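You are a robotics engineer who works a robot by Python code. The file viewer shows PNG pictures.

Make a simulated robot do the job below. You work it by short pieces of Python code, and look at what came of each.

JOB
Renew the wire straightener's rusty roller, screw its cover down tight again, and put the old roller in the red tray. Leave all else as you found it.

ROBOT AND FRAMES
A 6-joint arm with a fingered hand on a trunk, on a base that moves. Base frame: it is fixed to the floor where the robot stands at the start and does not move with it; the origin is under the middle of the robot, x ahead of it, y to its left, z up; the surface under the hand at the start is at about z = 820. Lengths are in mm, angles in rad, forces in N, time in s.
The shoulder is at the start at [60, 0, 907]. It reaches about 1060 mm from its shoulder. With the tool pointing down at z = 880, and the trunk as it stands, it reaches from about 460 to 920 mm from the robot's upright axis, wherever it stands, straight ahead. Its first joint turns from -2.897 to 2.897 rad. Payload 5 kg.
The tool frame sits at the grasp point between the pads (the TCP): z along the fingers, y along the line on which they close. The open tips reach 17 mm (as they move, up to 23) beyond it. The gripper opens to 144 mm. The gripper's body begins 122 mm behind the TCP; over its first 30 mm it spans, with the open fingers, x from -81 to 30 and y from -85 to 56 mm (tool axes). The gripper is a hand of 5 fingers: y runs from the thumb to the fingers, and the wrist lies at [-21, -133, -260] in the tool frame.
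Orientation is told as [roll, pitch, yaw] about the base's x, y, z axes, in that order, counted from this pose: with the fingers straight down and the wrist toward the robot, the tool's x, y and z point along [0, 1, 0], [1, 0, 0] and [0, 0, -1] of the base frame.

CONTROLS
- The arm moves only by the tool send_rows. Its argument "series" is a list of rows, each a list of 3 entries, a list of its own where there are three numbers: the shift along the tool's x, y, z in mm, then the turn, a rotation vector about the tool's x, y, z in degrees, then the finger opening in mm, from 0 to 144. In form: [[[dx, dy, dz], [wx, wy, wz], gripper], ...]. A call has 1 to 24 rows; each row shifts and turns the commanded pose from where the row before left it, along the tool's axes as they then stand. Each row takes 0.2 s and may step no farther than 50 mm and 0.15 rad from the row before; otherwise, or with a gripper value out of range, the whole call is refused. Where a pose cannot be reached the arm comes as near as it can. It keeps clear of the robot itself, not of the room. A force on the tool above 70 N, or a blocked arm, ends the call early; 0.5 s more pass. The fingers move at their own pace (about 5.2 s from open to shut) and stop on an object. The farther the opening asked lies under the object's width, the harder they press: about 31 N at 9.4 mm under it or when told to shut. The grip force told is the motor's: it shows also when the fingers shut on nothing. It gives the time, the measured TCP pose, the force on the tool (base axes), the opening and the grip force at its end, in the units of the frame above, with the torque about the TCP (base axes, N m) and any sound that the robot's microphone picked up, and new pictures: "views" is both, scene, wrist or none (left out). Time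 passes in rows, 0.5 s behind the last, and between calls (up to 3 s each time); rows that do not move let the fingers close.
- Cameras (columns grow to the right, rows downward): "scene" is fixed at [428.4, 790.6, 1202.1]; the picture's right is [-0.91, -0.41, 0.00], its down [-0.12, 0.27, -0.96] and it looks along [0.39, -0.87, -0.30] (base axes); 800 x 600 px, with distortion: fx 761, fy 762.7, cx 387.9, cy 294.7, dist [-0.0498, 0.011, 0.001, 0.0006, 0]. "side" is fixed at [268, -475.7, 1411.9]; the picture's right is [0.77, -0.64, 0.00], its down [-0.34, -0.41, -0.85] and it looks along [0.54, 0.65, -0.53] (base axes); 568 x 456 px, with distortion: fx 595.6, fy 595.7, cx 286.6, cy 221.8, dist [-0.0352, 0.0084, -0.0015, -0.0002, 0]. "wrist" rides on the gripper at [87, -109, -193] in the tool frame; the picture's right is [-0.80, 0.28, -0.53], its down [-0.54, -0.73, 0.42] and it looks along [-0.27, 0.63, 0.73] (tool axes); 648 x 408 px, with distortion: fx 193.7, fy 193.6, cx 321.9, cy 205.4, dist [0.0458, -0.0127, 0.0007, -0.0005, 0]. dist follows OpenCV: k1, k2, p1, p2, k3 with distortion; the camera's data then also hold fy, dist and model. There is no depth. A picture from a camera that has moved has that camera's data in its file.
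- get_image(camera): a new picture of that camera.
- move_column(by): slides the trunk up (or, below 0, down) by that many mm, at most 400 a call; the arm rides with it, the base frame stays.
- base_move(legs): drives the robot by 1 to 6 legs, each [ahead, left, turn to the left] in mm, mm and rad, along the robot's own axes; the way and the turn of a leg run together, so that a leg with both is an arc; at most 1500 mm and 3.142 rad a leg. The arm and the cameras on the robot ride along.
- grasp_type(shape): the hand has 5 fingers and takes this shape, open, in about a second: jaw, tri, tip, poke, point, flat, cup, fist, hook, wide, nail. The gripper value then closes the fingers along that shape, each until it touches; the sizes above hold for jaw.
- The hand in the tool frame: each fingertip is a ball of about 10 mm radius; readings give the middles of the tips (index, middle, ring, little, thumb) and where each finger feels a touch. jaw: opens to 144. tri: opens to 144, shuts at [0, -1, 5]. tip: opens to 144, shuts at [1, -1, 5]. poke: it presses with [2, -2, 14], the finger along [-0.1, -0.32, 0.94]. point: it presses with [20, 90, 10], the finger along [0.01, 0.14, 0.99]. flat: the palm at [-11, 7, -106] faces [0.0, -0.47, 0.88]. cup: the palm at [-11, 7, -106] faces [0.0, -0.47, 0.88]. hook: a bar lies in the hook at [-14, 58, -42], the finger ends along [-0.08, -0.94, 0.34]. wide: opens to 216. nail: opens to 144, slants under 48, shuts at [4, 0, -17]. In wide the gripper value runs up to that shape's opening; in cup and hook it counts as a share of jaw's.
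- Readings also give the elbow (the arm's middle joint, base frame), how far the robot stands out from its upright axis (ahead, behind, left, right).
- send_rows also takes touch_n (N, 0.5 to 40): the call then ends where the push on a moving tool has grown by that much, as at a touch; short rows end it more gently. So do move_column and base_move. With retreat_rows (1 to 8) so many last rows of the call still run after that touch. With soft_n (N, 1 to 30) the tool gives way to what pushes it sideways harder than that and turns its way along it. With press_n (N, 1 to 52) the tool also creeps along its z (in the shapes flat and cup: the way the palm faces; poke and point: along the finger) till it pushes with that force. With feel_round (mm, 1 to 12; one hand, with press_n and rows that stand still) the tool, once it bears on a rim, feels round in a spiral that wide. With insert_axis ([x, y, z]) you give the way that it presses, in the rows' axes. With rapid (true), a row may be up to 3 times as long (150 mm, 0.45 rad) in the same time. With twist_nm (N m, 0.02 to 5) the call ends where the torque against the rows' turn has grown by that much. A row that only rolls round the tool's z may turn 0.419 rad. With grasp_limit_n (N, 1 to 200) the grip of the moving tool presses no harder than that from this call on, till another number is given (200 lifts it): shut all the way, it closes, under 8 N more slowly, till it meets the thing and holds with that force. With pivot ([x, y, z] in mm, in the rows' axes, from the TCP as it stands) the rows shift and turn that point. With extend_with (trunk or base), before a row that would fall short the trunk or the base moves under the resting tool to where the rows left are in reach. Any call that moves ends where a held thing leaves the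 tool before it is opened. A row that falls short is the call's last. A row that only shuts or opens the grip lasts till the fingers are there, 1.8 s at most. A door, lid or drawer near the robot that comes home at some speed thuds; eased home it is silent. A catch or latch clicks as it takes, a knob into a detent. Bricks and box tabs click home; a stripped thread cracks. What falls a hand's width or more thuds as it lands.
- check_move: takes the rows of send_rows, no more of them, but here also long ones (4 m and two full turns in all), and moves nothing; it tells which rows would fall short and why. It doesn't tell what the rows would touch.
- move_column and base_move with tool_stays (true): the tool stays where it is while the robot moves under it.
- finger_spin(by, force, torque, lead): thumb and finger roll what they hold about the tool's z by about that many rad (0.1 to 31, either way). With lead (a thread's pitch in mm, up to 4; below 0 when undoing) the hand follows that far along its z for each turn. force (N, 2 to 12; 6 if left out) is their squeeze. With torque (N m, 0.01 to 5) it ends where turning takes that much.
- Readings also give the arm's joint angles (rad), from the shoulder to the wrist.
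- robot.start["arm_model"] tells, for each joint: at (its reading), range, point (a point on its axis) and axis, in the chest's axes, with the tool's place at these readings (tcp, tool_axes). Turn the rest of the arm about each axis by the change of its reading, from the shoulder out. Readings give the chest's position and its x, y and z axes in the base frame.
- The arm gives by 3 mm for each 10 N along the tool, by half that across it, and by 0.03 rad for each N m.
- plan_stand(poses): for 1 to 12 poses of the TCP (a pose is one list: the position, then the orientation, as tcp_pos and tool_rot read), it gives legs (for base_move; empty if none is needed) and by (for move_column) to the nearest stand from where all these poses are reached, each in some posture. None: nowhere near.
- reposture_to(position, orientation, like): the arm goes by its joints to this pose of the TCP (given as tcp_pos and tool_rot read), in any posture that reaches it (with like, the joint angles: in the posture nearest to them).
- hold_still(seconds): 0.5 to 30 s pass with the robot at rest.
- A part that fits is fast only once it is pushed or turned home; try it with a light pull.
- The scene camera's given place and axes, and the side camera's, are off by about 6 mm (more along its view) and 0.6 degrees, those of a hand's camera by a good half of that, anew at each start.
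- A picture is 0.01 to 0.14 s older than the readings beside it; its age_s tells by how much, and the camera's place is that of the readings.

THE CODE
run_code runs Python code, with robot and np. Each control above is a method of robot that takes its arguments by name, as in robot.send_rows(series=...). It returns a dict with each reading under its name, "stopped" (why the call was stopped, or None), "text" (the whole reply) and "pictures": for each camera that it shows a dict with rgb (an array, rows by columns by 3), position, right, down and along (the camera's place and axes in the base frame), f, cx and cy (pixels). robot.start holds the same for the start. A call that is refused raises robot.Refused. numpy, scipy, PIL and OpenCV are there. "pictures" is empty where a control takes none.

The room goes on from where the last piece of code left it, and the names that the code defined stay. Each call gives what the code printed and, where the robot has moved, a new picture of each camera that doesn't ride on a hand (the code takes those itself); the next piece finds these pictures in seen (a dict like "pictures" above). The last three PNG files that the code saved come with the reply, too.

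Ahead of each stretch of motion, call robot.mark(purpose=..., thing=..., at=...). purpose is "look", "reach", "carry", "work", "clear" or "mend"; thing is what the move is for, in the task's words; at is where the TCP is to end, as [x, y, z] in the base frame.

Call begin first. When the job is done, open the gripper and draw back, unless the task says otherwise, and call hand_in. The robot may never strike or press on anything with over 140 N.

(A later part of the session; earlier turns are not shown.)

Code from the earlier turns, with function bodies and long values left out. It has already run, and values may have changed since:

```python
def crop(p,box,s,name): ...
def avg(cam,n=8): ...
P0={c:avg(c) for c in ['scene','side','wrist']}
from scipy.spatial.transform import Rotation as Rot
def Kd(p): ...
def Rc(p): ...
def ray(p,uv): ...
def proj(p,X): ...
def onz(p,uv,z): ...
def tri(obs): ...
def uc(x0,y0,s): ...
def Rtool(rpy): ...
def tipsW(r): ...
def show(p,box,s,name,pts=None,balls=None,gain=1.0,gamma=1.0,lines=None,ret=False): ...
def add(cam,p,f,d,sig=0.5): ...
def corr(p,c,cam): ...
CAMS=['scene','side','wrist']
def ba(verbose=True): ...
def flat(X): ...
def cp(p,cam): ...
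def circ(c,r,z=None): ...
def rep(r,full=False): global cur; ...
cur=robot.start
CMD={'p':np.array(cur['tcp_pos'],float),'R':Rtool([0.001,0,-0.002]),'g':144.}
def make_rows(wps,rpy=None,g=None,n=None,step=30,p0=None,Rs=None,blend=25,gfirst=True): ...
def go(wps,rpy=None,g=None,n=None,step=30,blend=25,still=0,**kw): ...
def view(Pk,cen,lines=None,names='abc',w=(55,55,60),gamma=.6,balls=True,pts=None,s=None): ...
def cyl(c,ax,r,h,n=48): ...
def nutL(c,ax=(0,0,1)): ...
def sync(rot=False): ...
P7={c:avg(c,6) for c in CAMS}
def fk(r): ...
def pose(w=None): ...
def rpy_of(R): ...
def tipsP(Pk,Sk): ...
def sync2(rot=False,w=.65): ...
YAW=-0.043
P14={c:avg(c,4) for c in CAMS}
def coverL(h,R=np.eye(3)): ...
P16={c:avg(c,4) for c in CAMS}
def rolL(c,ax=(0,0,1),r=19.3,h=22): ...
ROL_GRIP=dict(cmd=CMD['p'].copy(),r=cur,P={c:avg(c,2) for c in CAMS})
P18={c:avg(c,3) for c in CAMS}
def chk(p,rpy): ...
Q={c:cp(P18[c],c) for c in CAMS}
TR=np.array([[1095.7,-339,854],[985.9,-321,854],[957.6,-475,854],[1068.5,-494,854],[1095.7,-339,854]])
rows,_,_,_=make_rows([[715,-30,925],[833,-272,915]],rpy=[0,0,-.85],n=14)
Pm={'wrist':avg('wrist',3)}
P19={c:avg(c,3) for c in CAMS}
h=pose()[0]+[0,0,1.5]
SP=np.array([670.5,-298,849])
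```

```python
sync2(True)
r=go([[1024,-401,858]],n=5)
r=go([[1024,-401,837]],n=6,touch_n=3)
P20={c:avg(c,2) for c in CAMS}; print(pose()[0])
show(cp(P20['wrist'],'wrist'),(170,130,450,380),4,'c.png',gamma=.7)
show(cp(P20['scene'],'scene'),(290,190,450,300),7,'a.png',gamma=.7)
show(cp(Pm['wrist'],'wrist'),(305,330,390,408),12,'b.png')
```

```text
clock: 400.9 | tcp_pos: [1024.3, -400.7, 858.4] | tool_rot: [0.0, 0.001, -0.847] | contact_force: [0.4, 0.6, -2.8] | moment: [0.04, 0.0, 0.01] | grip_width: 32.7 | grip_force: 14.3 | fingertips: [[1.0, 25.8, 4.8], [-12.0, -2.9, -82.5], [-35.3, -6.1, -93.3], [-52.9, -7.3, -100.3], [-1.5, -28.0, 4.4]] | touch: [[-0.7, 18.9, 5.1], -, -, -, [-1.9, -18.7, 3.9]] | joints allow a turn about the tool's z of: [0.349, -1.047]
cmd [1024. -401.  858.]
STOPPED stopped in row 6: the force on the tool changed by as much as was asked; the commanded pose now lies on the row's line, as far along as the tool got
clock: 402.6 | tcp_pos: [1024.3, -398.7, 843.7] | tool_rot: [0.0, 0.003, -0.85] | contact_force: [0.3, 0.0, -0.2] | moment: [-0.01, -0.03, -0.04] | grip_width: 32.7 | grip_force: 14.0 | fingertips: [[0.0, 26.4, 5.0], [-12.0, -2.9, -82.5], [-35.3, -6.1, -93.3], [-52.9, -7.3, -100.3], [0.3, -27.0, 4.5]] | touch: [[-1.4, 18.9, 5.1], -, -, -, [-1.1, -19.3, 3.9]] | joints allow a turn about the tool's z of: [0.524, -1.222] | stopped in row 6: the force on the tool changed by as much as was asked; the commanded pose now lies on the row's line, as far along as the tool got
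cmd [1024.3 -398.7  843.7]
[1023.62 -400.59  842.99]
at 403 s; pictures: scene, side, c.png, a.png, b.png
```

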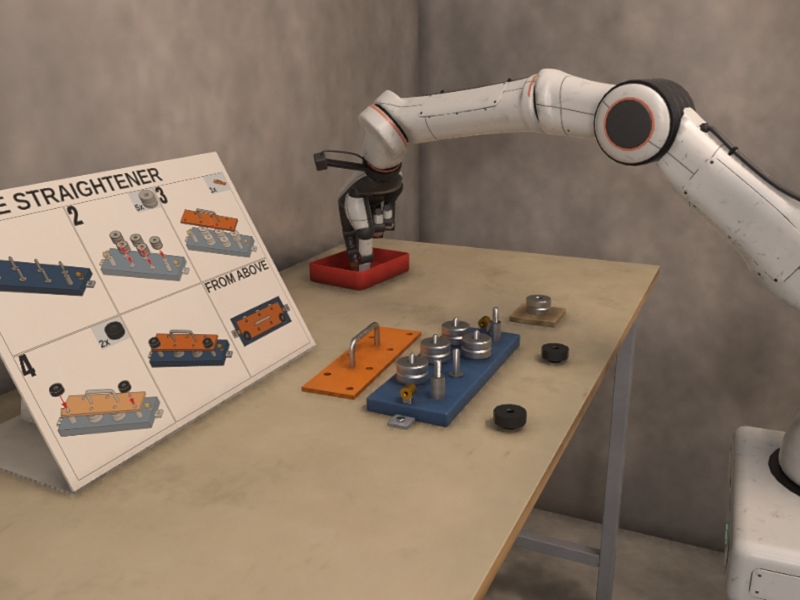

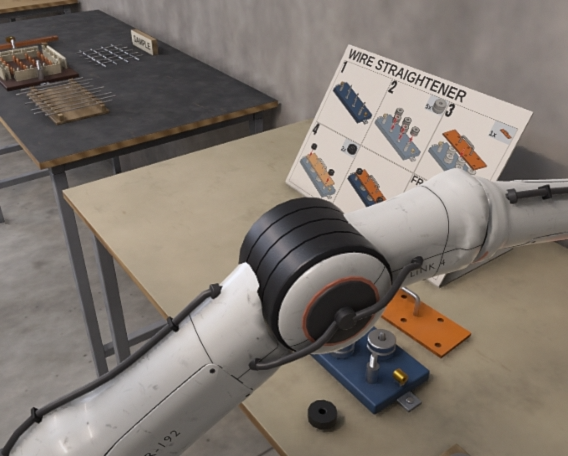

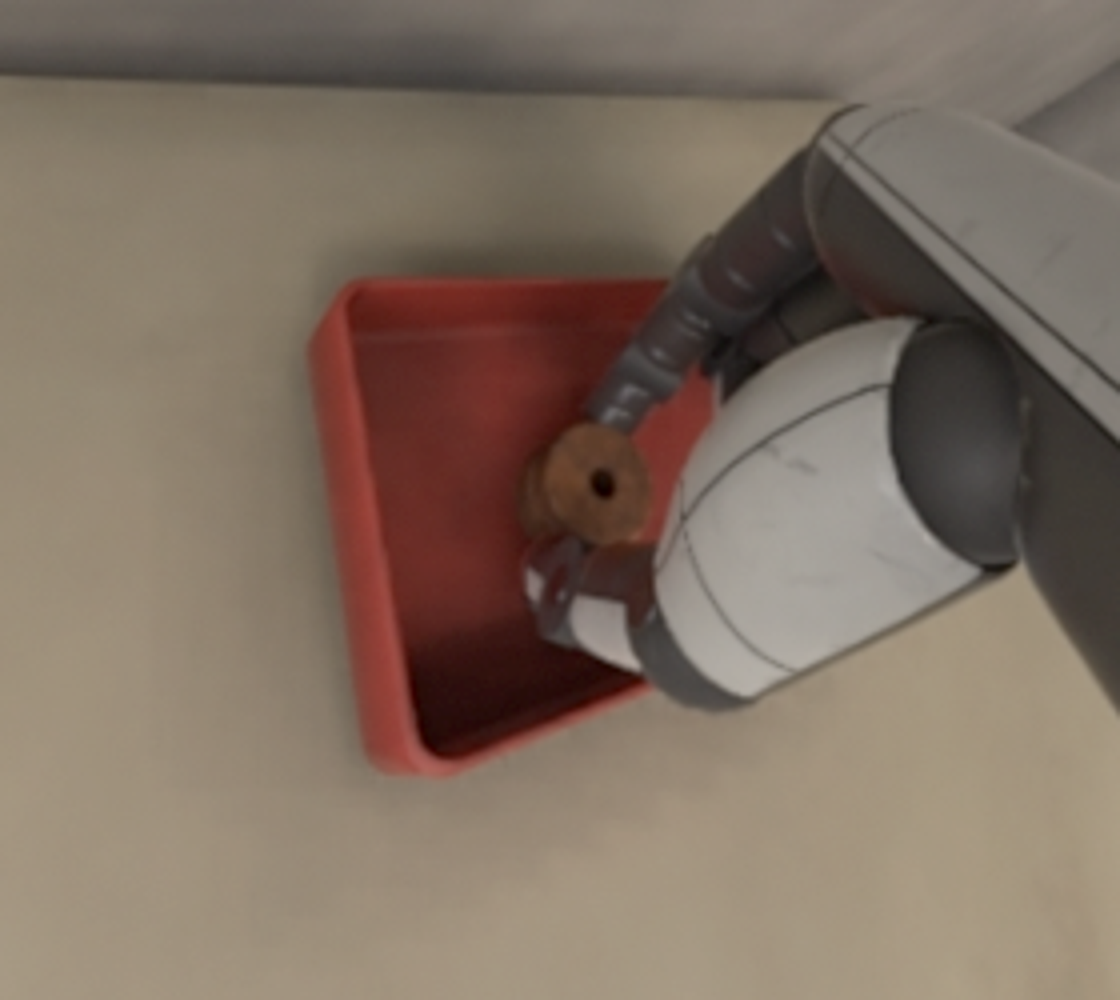

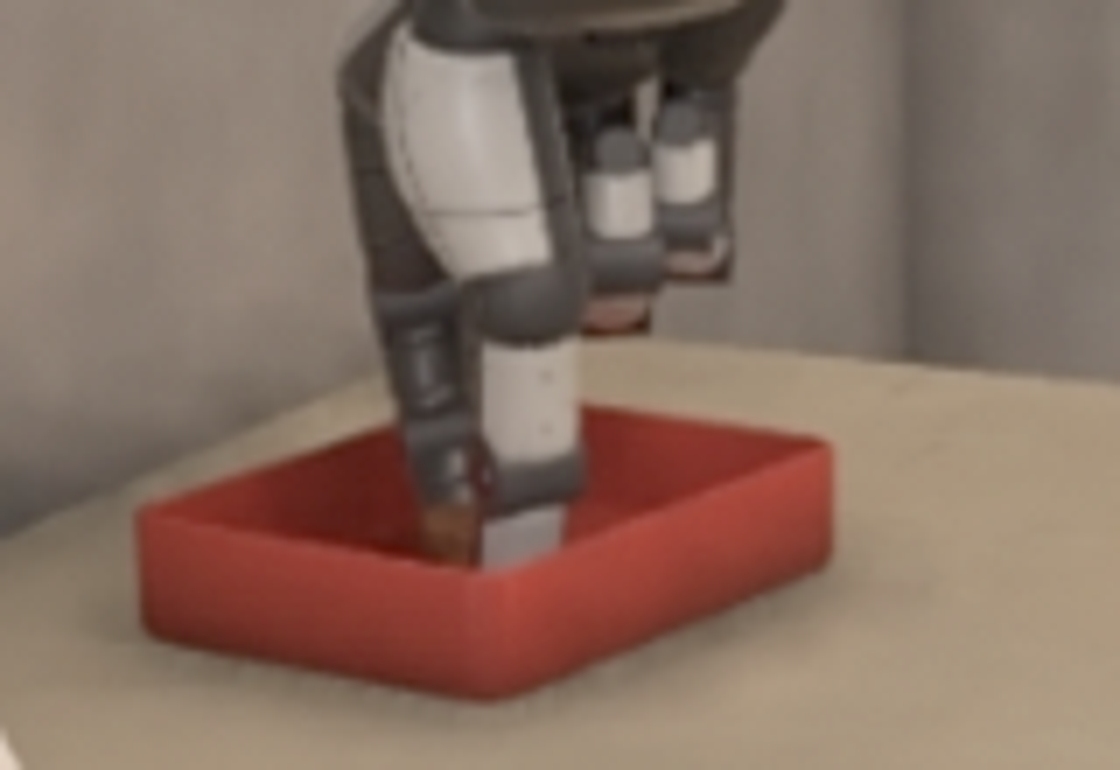

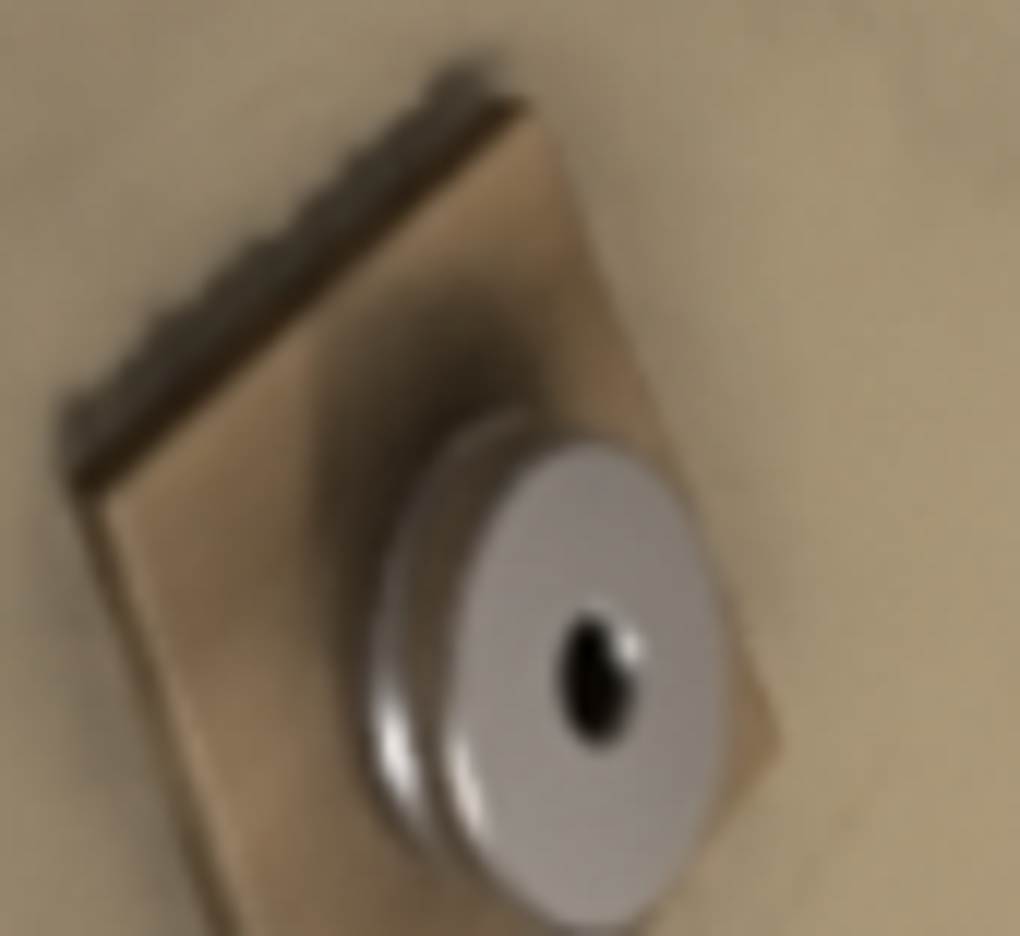

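```python
ob=[(cp(P0['scene'],'scene'),uc(500,280,14)(545,250)),(cp(Pm['wrist'],'wrist'),uc(305,330,12)(600,672)),(cp(P18['wrist'],'wrist'),uc(0,0,2)(875,705)),(cp(P14['wrist'],'wrist'),uc(171,156,4)(936,803)),(cp(P7['wrist'],'wrist'),uc(100,100,4)(1124,893))]
SP,e=tri(ob); print(SP,e)
for o in ob: print(onz(*o,848.5))
sync2()
robot.mark(purpose='clear',thing='rusty roller',at=[1024,-400,910])
r=go([CMD['p']],g=50,n=1)
r=go([[1023,-400,908]],n=5)
Pt=avg('wrist',2)
robot.mark(purpose='reach',thing='new roller',at=[round(SP[0]),round(SP[1]),847])
r=rep(robot.base_move(legs=[[-190,120,0]])); print(cur['chest position'],cur['chest axes'])
sync2(True)
r=go([[SP[0]-1,SP[1],908],[SP[0]-1,SP[1],872]],rpy=[0,0,YAW],g=54,n=11,blend=35)
P21={c:avg(c,4) for c in CAMS}; S21=cur; print(pose()[0],cur['joint angles'])
view(P21,SP,rolL(SP,h=20.5),w=(45,55,60),gamma=.6)
show(cp(Pt,'wrist'),(170,130,450,380),3,'b.png',gamma=.7)
```

```text
[ 667.96 -293.17  853.54] [1.0, 0.8, 1.2, 0.4, 1.7]
[ 671.47 -306.11  848.5 ]
[ 663.82 -296.02  848.5 ]
[ 668.33 -299.34  848.5 ]
[ 669.28 -299.32  848.5 ]
[ 670.6  -300.51  848.5 ]
clock: 404.1 | tcp_pos: [1023.8, -401.2, 844.5] | tool_rot: [0.0, 0.003, -0.85] | contact_force: [0.7, 1.0, 0.1] | mean force: [0.16, -0.03, 0.0] | moment: [0.03, 0.02, 0.0] | grip_width: 50.1 | grip_force: 0.0 | fingertips: [[0.7, 34.5, 5.8], [-11.7, -5.6, -68.3], [-35.0, -9.6, -80.1], [-51.9, -10.3, -90.0], [0.5, -37.1, 4.5]] | joints allow a turn about the tool's z of: [0.524, -1.222]
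cmd [1023.86 -399.93  843.24]
clock: 405.6 | tcp_pos: [1022.2, -401.8, 909.5] | tool_rot: [0.0, 0.003, -0.85] | contact_force: [0.7, 0.6, -0.8] | moment: [-0.01, -0.02, 0.03] | grip_width: 50.2 | grip_force: 0.1 | fingertips: [[0.7, 34.5, 5.8], [-11.8, -5.1, -66.9], [-34.8, -10.5, -77.4], [-51.1, -12.1, -88.1], [0.5, -37.1, 4.5]] | joints allow a turn about the tool's z of: [0.349, -1.047]
cmd [1023. -400.  908.]
clock: 407.4 | tcp_pos: [837.2, -279.7, 907.0] | tool_rot: [-0.001, 0.002, -0.849] | contact_force: [0.2, -0.4, -0.2] | moment: [-0.02, 0.0, -0.04] | grip_width: 50.2 | grip_force: 0.0 | fingertips: [[0.7, 34.5, 5.8], [-11.8, -5.1, -66.9], [-34.8, -10.5, -77.4], [-51.1, -12.1, -88.1], [0.5, -37.1, 4.5]]
[7.1, 0.3, 907.2] [[1.0, 0.0015, -0.002], [-0.0015, 1.0, 0.0004], [0.002, -0.0004, 1.0]]
clock: 410.1 | tcp_pos: [664.3, -291.7, 872.6] | tool_rot: [-0.001, 0.002, -0.037] | contact_force: [-0.3, 0.2, 0.0] | moment: [-0.01, 0.0, 0.04] | grip_width: 52.9 | grip_force: 0.0 | fingertips: [[-0.1, 37.7, 5.5], [-11.8, -5.1, -66.9], [-34.8, -10.5, -77.4], [-51.1, -12.1, -88.1], [-0.8, -37.9, 4.2]] | joints allow a turn about the tool's z of: [2.443, -1.396]
cmd [ 666.96 -293.17  872.  ]
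[ 665.49 -290.74  872.12] [0.586, 0.342, 0.0, 1.552, 0.257, 0.855, -1.045]
scene crop (np.int64(494), np.int64(261), 12)
side crop (np.int64(407), np.int64(421), 10)
wrist crop (np.int64(253), np.int64(205), 9)
at 410 s; pictures: scene, side, a.png, c.png, b.png
```

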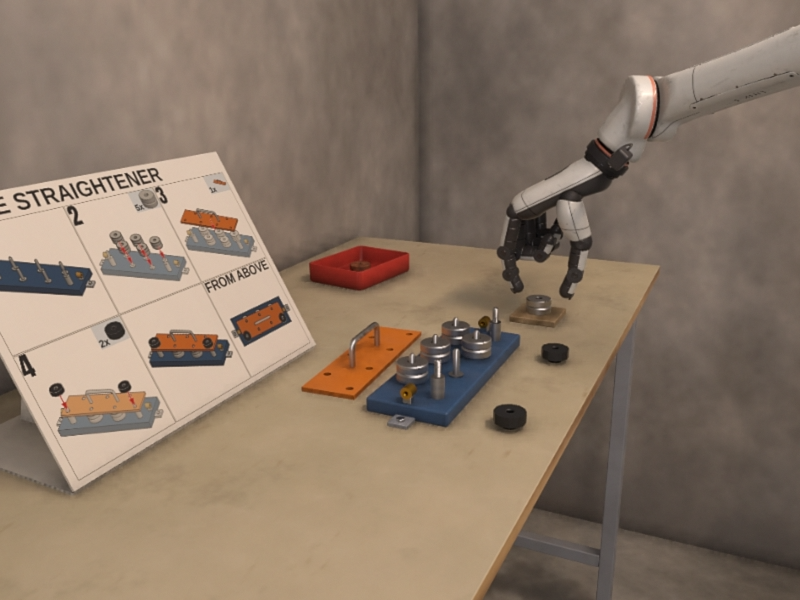

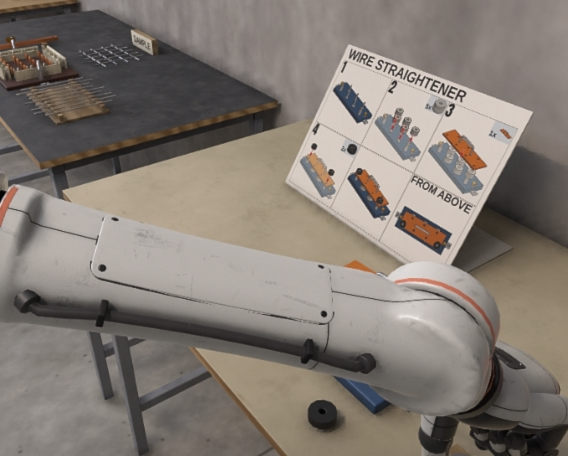

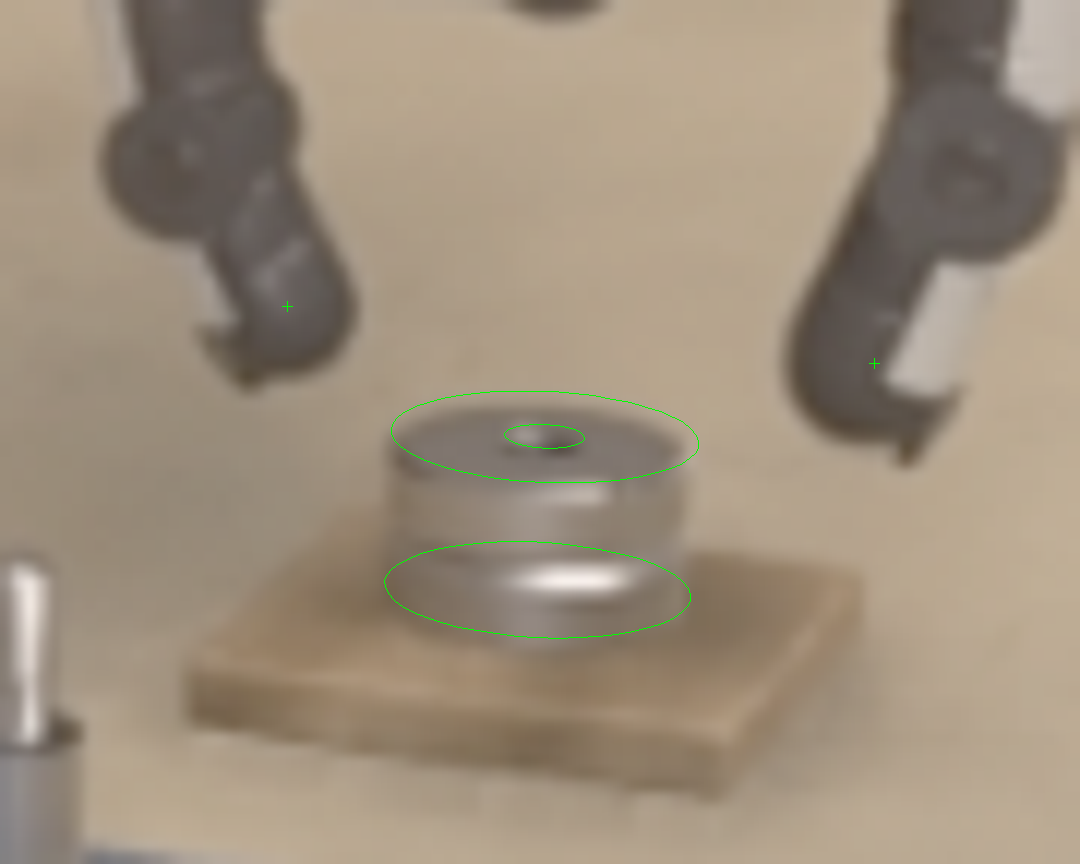

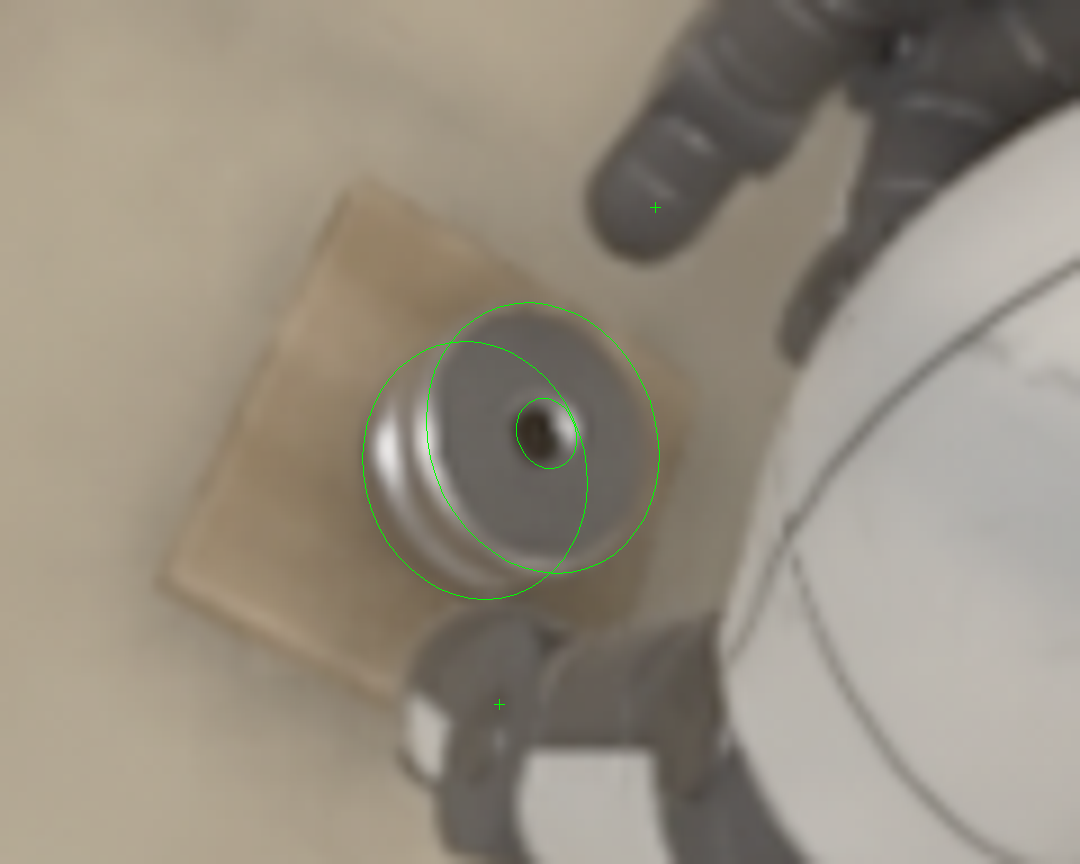

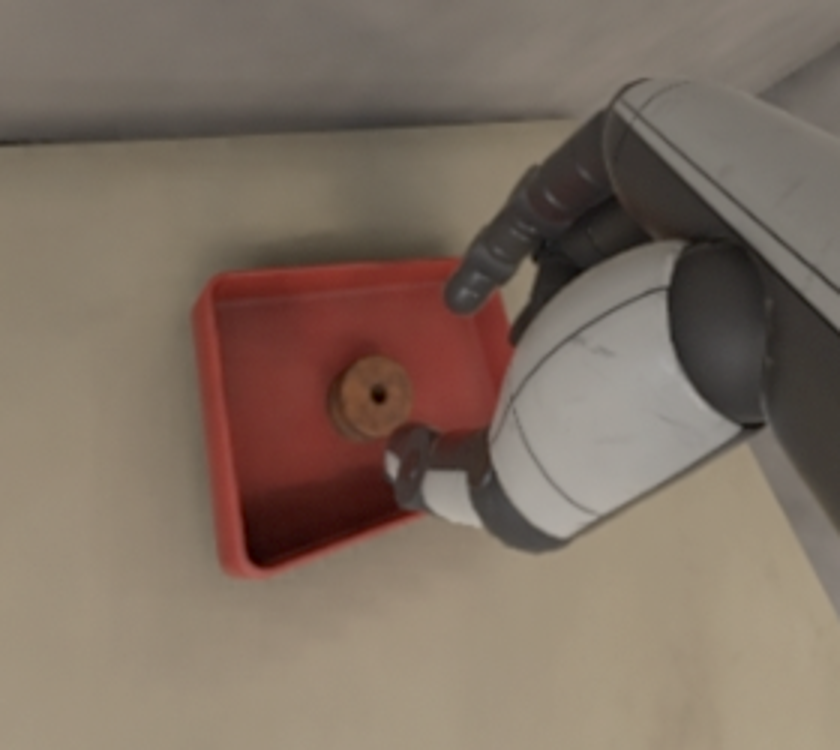

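```python
Q={c:cp(P21[c],c) for c in CAMS}
s_=uc(494,261,12); w_=uc(253,205,9)
print('top',tri([(Q['scene'],s_(540,441)),(Q['wrist'],w_(547,432))]))
print('pad1',tri([(Q['scene'],s_(186,668)),(Q['wrist'],w_(363,177))]))
print('pad1s',tri([(Q['scene'],s_(186,668)),(cp(P0['side'],'side'),uc(345,330,9)(1005,1022))]))
print('pad2',tri([(Q['scene'],s_(735,738)),(Q['wrist'],w_(172,578))]))
print('pad2b',tri([(Q['scene'],s_(725,797)),(Q['wrist'],w_(157,584))]))
print('index',tri([(Q['scene'],s_(290,310)),(Q['wrist'],w_(647,205))]),tipsP(P21,S21)[0],tipsW(S21)[0])
print(fk(cur)[0])
```

```text
top (array([ 668.57, -293.49,  852.73]), [0.0, 0.0])
pad1 (array([ 704.78, -259.97,  828.28]), [0.2, 0.2])
pad1s (array([ 705.43, -261.81,  827.72]), [0.0, 0.0])
pad2 (array([ 635.01, -257.12,  829.18]), [0.4, 0.4])
pad2b (array([ 635.89, -257.5 ,  821.21]), [0.3, 0.3])
index (array([ 701.36, -291.73,  867.11]), [0.1, 0.1]) [ 703.15 -292.4   866.54] [ 701.96 -293.2   867.02]
[ 663.99 -290.42  873.27]
at 410 s; pictures: none, as the robot has not moved
```

```python
def est(): return (pose()[0]+np.array(cur['tcp_pos'])+fk(cur)[0]+[0.6,0.8,-0.3])/3
CMD['p']=est(); CMD['R']=Rtool([-.001,.001,-.039])
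r=go([[667.8,-294.2,866],[667.8,-294.2,849.5]],rpy=[0,0,YAW],g=50,n=5,touch_n=4,blend=5)
P22={c:avg(c,4) for c in CAMS}; S22=cur; print(est())
SP=np.array([668.8,-294.2,852])
view(P22,SP,rolL(SP,h=22),w=(45,55,60),gamma=.6)
p_=cp(ROL_GRIP['P']['wrist'],'wrist')
show(p_,(258,203,378,299),9,'b.png',gamma=.6)
```

```text
clock: 411.5 | tcp_pos: [668.2, -295.6, 848.5] | tool_rot: [-0.001, 0.004, -0.039] | contact_force: [0.4, 1.2, 0.0] | moment: [0.02, -0.02, 0.04] | grip_width: 50.6 | grip_force: 0.0 | fingertips: [[0.5, 34.5, 5.7], [-11.8, -5.1, -66.9], [-35.3, -10.0, -78.7], [-51.8, -12.3, -86.8], [-0.2, -36.8, 3.9]] | joints allow a turn about the tool's z of: [2.443, -1.396]
cmd [ 667.8 -294.2  849.5]
[ 668.67 -295.28  849.27]
scene crop (np.int64(493), np.int64(262), 12)
side crop (np.int64(408), np.int64(422), 10)
wrist crop (np.int64(258), np.int64(201), 9)
at 412 s; pictures: scene, side, a.png, c.png, b.png
```

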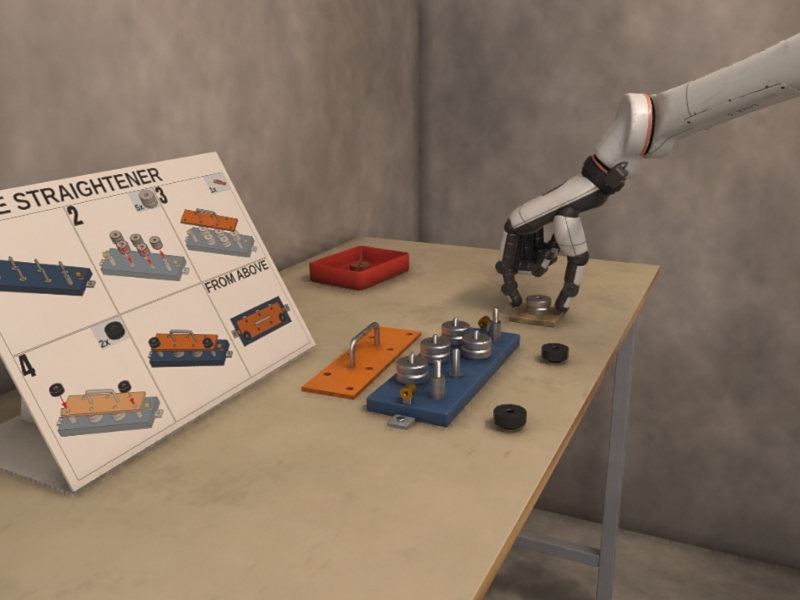

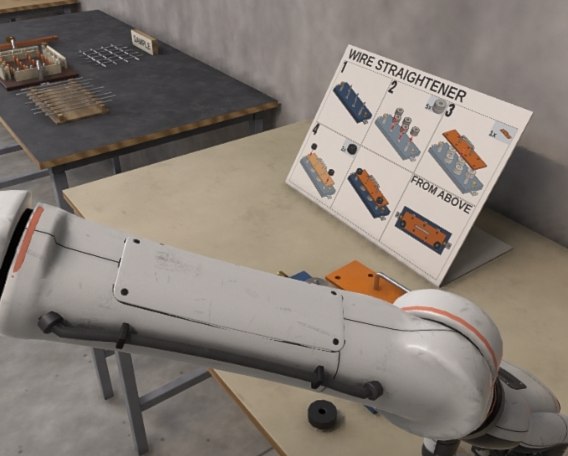

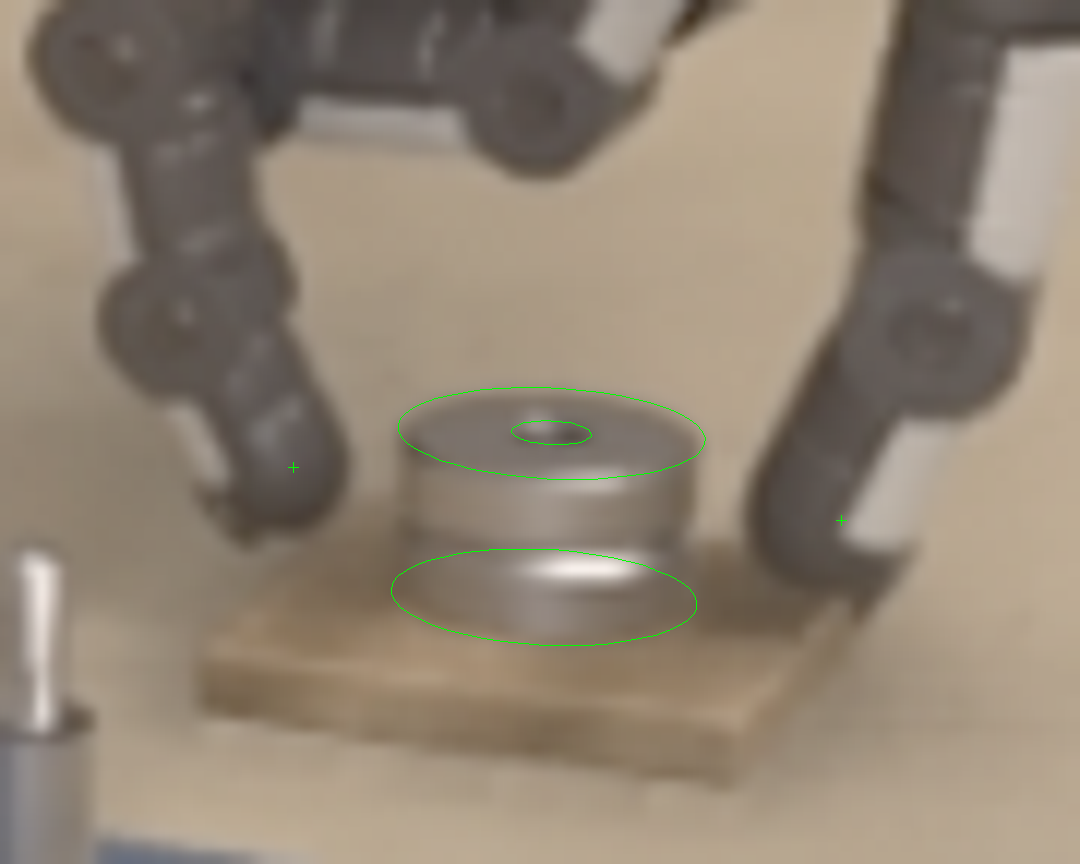

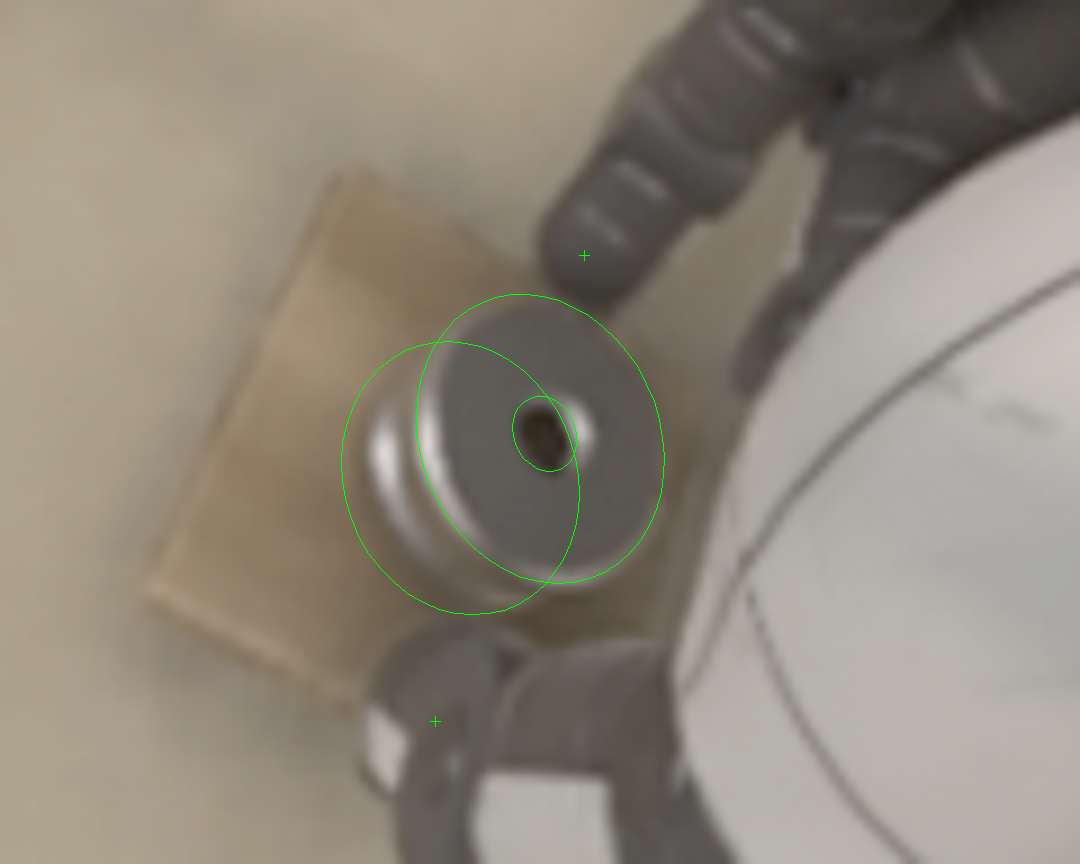

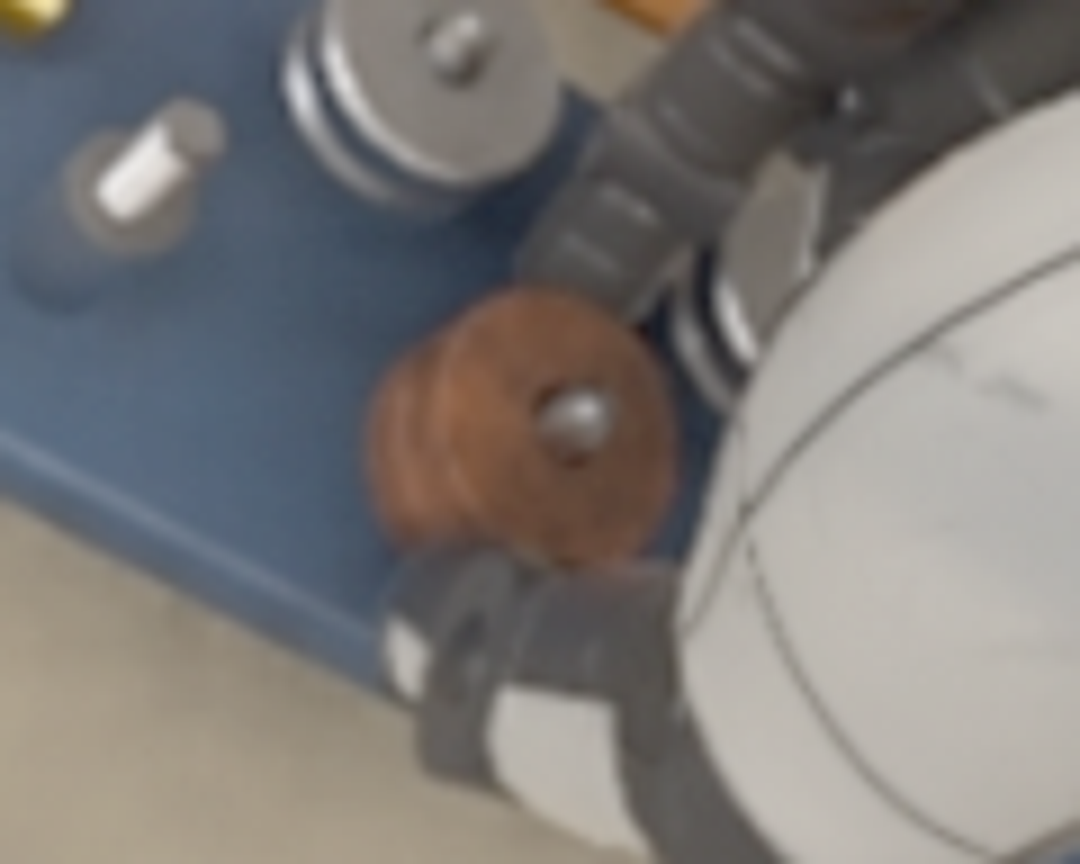

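```python
r=go([CMD['p']],g=0,n=1,still=1,grasp_limit_n=14)
robot.mark(purpose='carry',thing='new roller',at=[700.5,1,860])
if 28<cur['grip_width']<42:
    CMD['p']=np.array([668.2,-294.8,849.4]); CMD['R']=Rtool([-.001,.002,-.041])
    r=go([[668.2,-294.8,918],[700,1,918],[700,1,897]],rpy=[-.001,.002,-.041],n=17,blend=45)
P23={c:avg(c,6) for c in CAMS}; S23=cur; print(est())
h=est()+[0,0,2]
PIN=np.array([700.5,0.9,872])
view(P23,h-[0,0,20],rolL(h,h=22)+[circ(PIN,4,868),circ(PIN,4,840)],w=(40,36,45),gamma=.7)
```

```text
clock: 413.4 | tcp_pos: [668.1, -296.0, 848.8] | tool_rot: [-0.001, 0.002, -0.039] | contact_force: [-0.1, -1.6, -0.1] | mean force: [-0.11, -0.2, 0.1] | moment: [0.0, -0.02, 0.0] | grip_width: 29.9 | grip_force: 14.0 | fingertips: [[-0.3, 25.0, 5.9], [-12.2, -5.9, -78.8], [-35.4, -8.9, -89.3], [-52.6, -9.2, -96.9], [0.2, -28.1, 3.9]] | touch: [[2.5, 17.6, 6.1], -, -, -, [3.1, -19.8, 4.2]] | joints allow a turn about the tool's z of: [2.443, -1.396]
cmd [ 667.8 -294.2  849.5]
clock: 417.9 | tcp_pos: [703.0, -0.6, 897.6] | tool_rot: [0.005, 0.001, -0.045] | contact_force: [0.0, -0.2, -1.9] | moment: [0.01, -0.02, 0.0] | grip_width: 29.6 | grip_force: 13.7 | fingertips: [[0.3, 24.7, 5.5], [-11.8, -3.1, -83.9], [-34.9, -5.4, -92.9], [-52.2, -8.6, -99.6], [0.2, -28.1, 3.9]] | touch: [[1.8, 17.9, 6.9], -, -, -, [3.0, -19.9, 4.2]] | joints allow a turn about the tool's z of: [2.094, -1.92]
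cmd [700.   1. 897.]
[702.8   -0.41 897.57]
scene crop (np.int64(415), np.int64(310), 13)
side crop (np.int64(274), np.int64(270), 15)
wrist crop (np.int64(267), np.int64(218), 12)
at 418 s; pictures: scene, side, a.png, b.png, c.png
```

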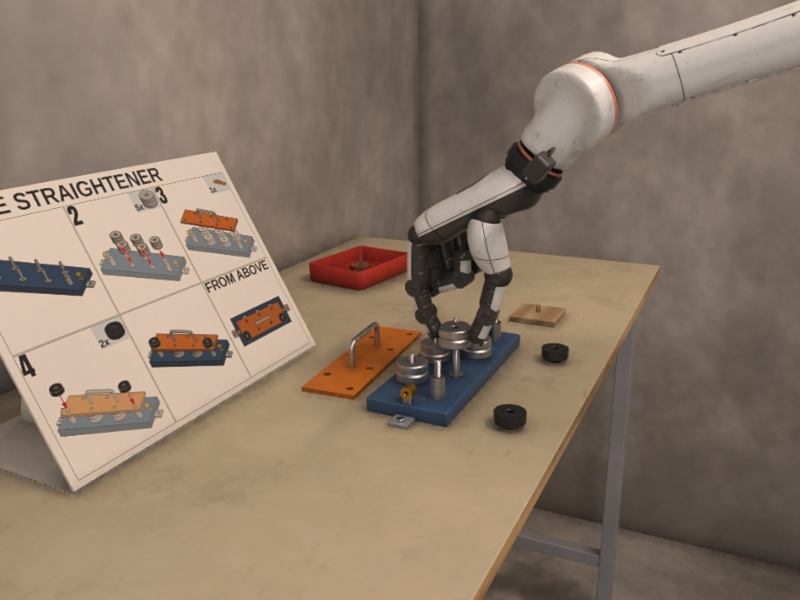

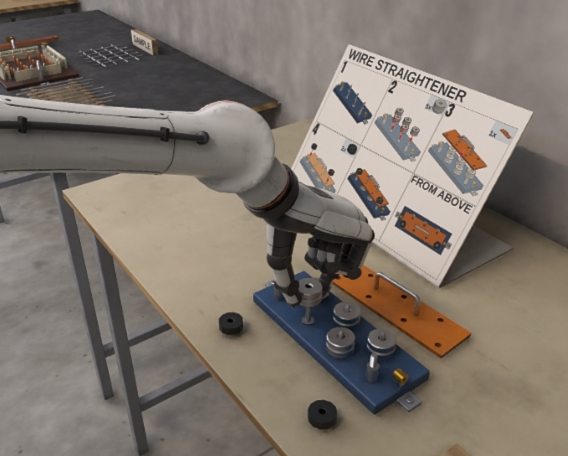

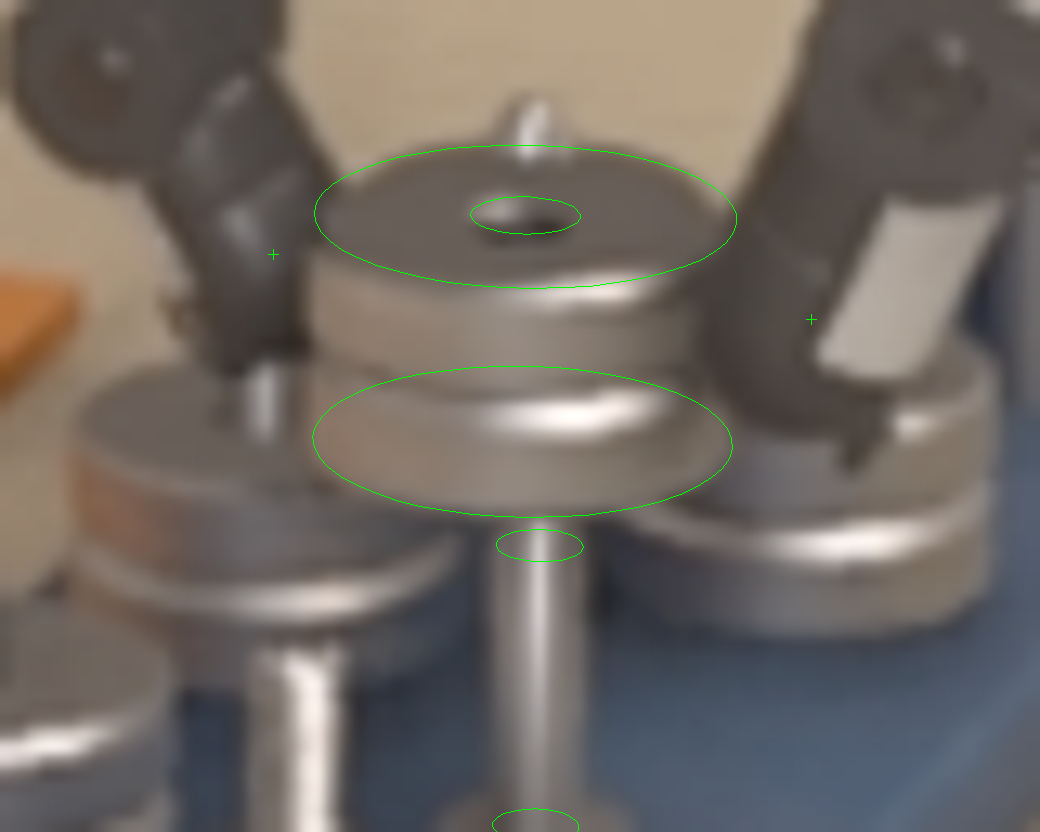

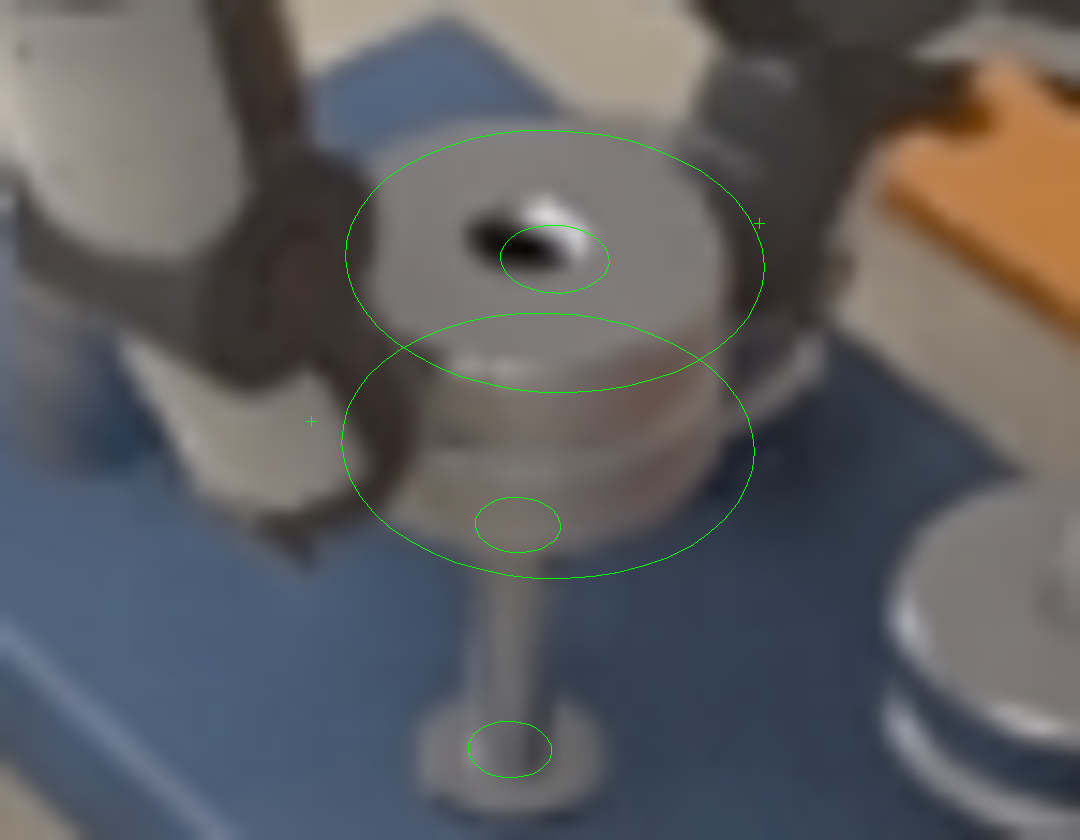

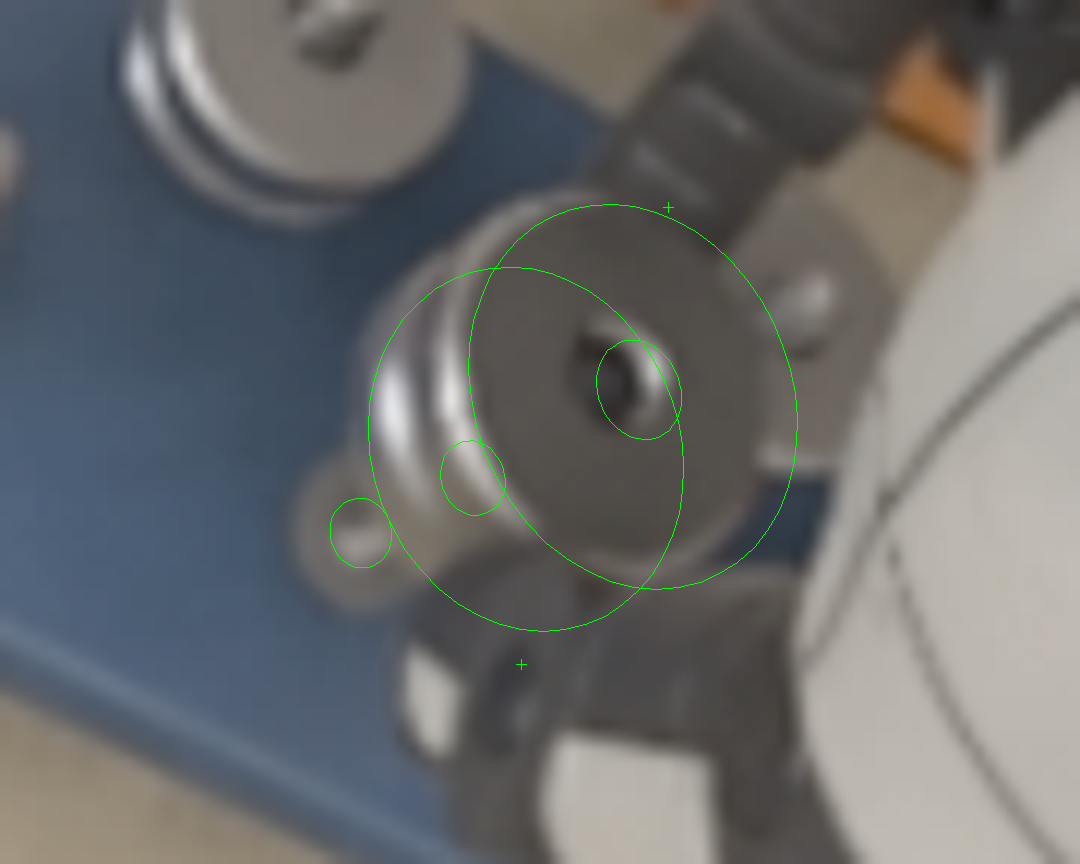

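```python
Q={c:cp(P23[c],c) for c in CAMS}
ob=[(Q['scene'],uc(415,310,13)(520,219)),(Q['side'],uc(274,270,15)(530,237)),(Q['wrist'],uc(267,218,12)(622,372))]
h,e=tri(ob[:2]); print(h,e,tri(ob))
Q18={c:cp(P18[c],c) for c in CAMS}
print('pin foot',tri([(Q18['scene'],uc(401,296,10)(552,777)),(Q18['side'],uc(253,252,10)(550,682))]))
Q16={c:cp(P16[c],c) for c in CAMS}
print('pin top',tri([(Q16['scene'],uc(396,303,9)(544,428)),(Q16['side'],uc(248,256,9)(542,430))]))
view(P23,h-[0,0,20],rolL(h,h=22)+[circ(PIN,4,868),circ(PIN,4,840)],w=(40,36,45),gamma=.7)
show(Q['scene'],(490,285,590,340),10,'c.png')
```

```text
[702.33   2.66 900.38] [0.1, 0.1] (array([702.55,   2.59, 900.48]), [0.3, 0.2, 0.5])
pin foot (array([700.49,   0.78, 839.68]), [0.1, 0.1])
pin top (array([700.41,   1.4 , 869.96]), [0.0, 0.0])
scene crop (np.int64(414), np.int64(310), 13)
side crop (np.int64(272), np.int64(269), 15)
wrist crop (np.int64(265), np.int64(217), 12)
at 418 s; pictures: a.png, b.png, c.png
```

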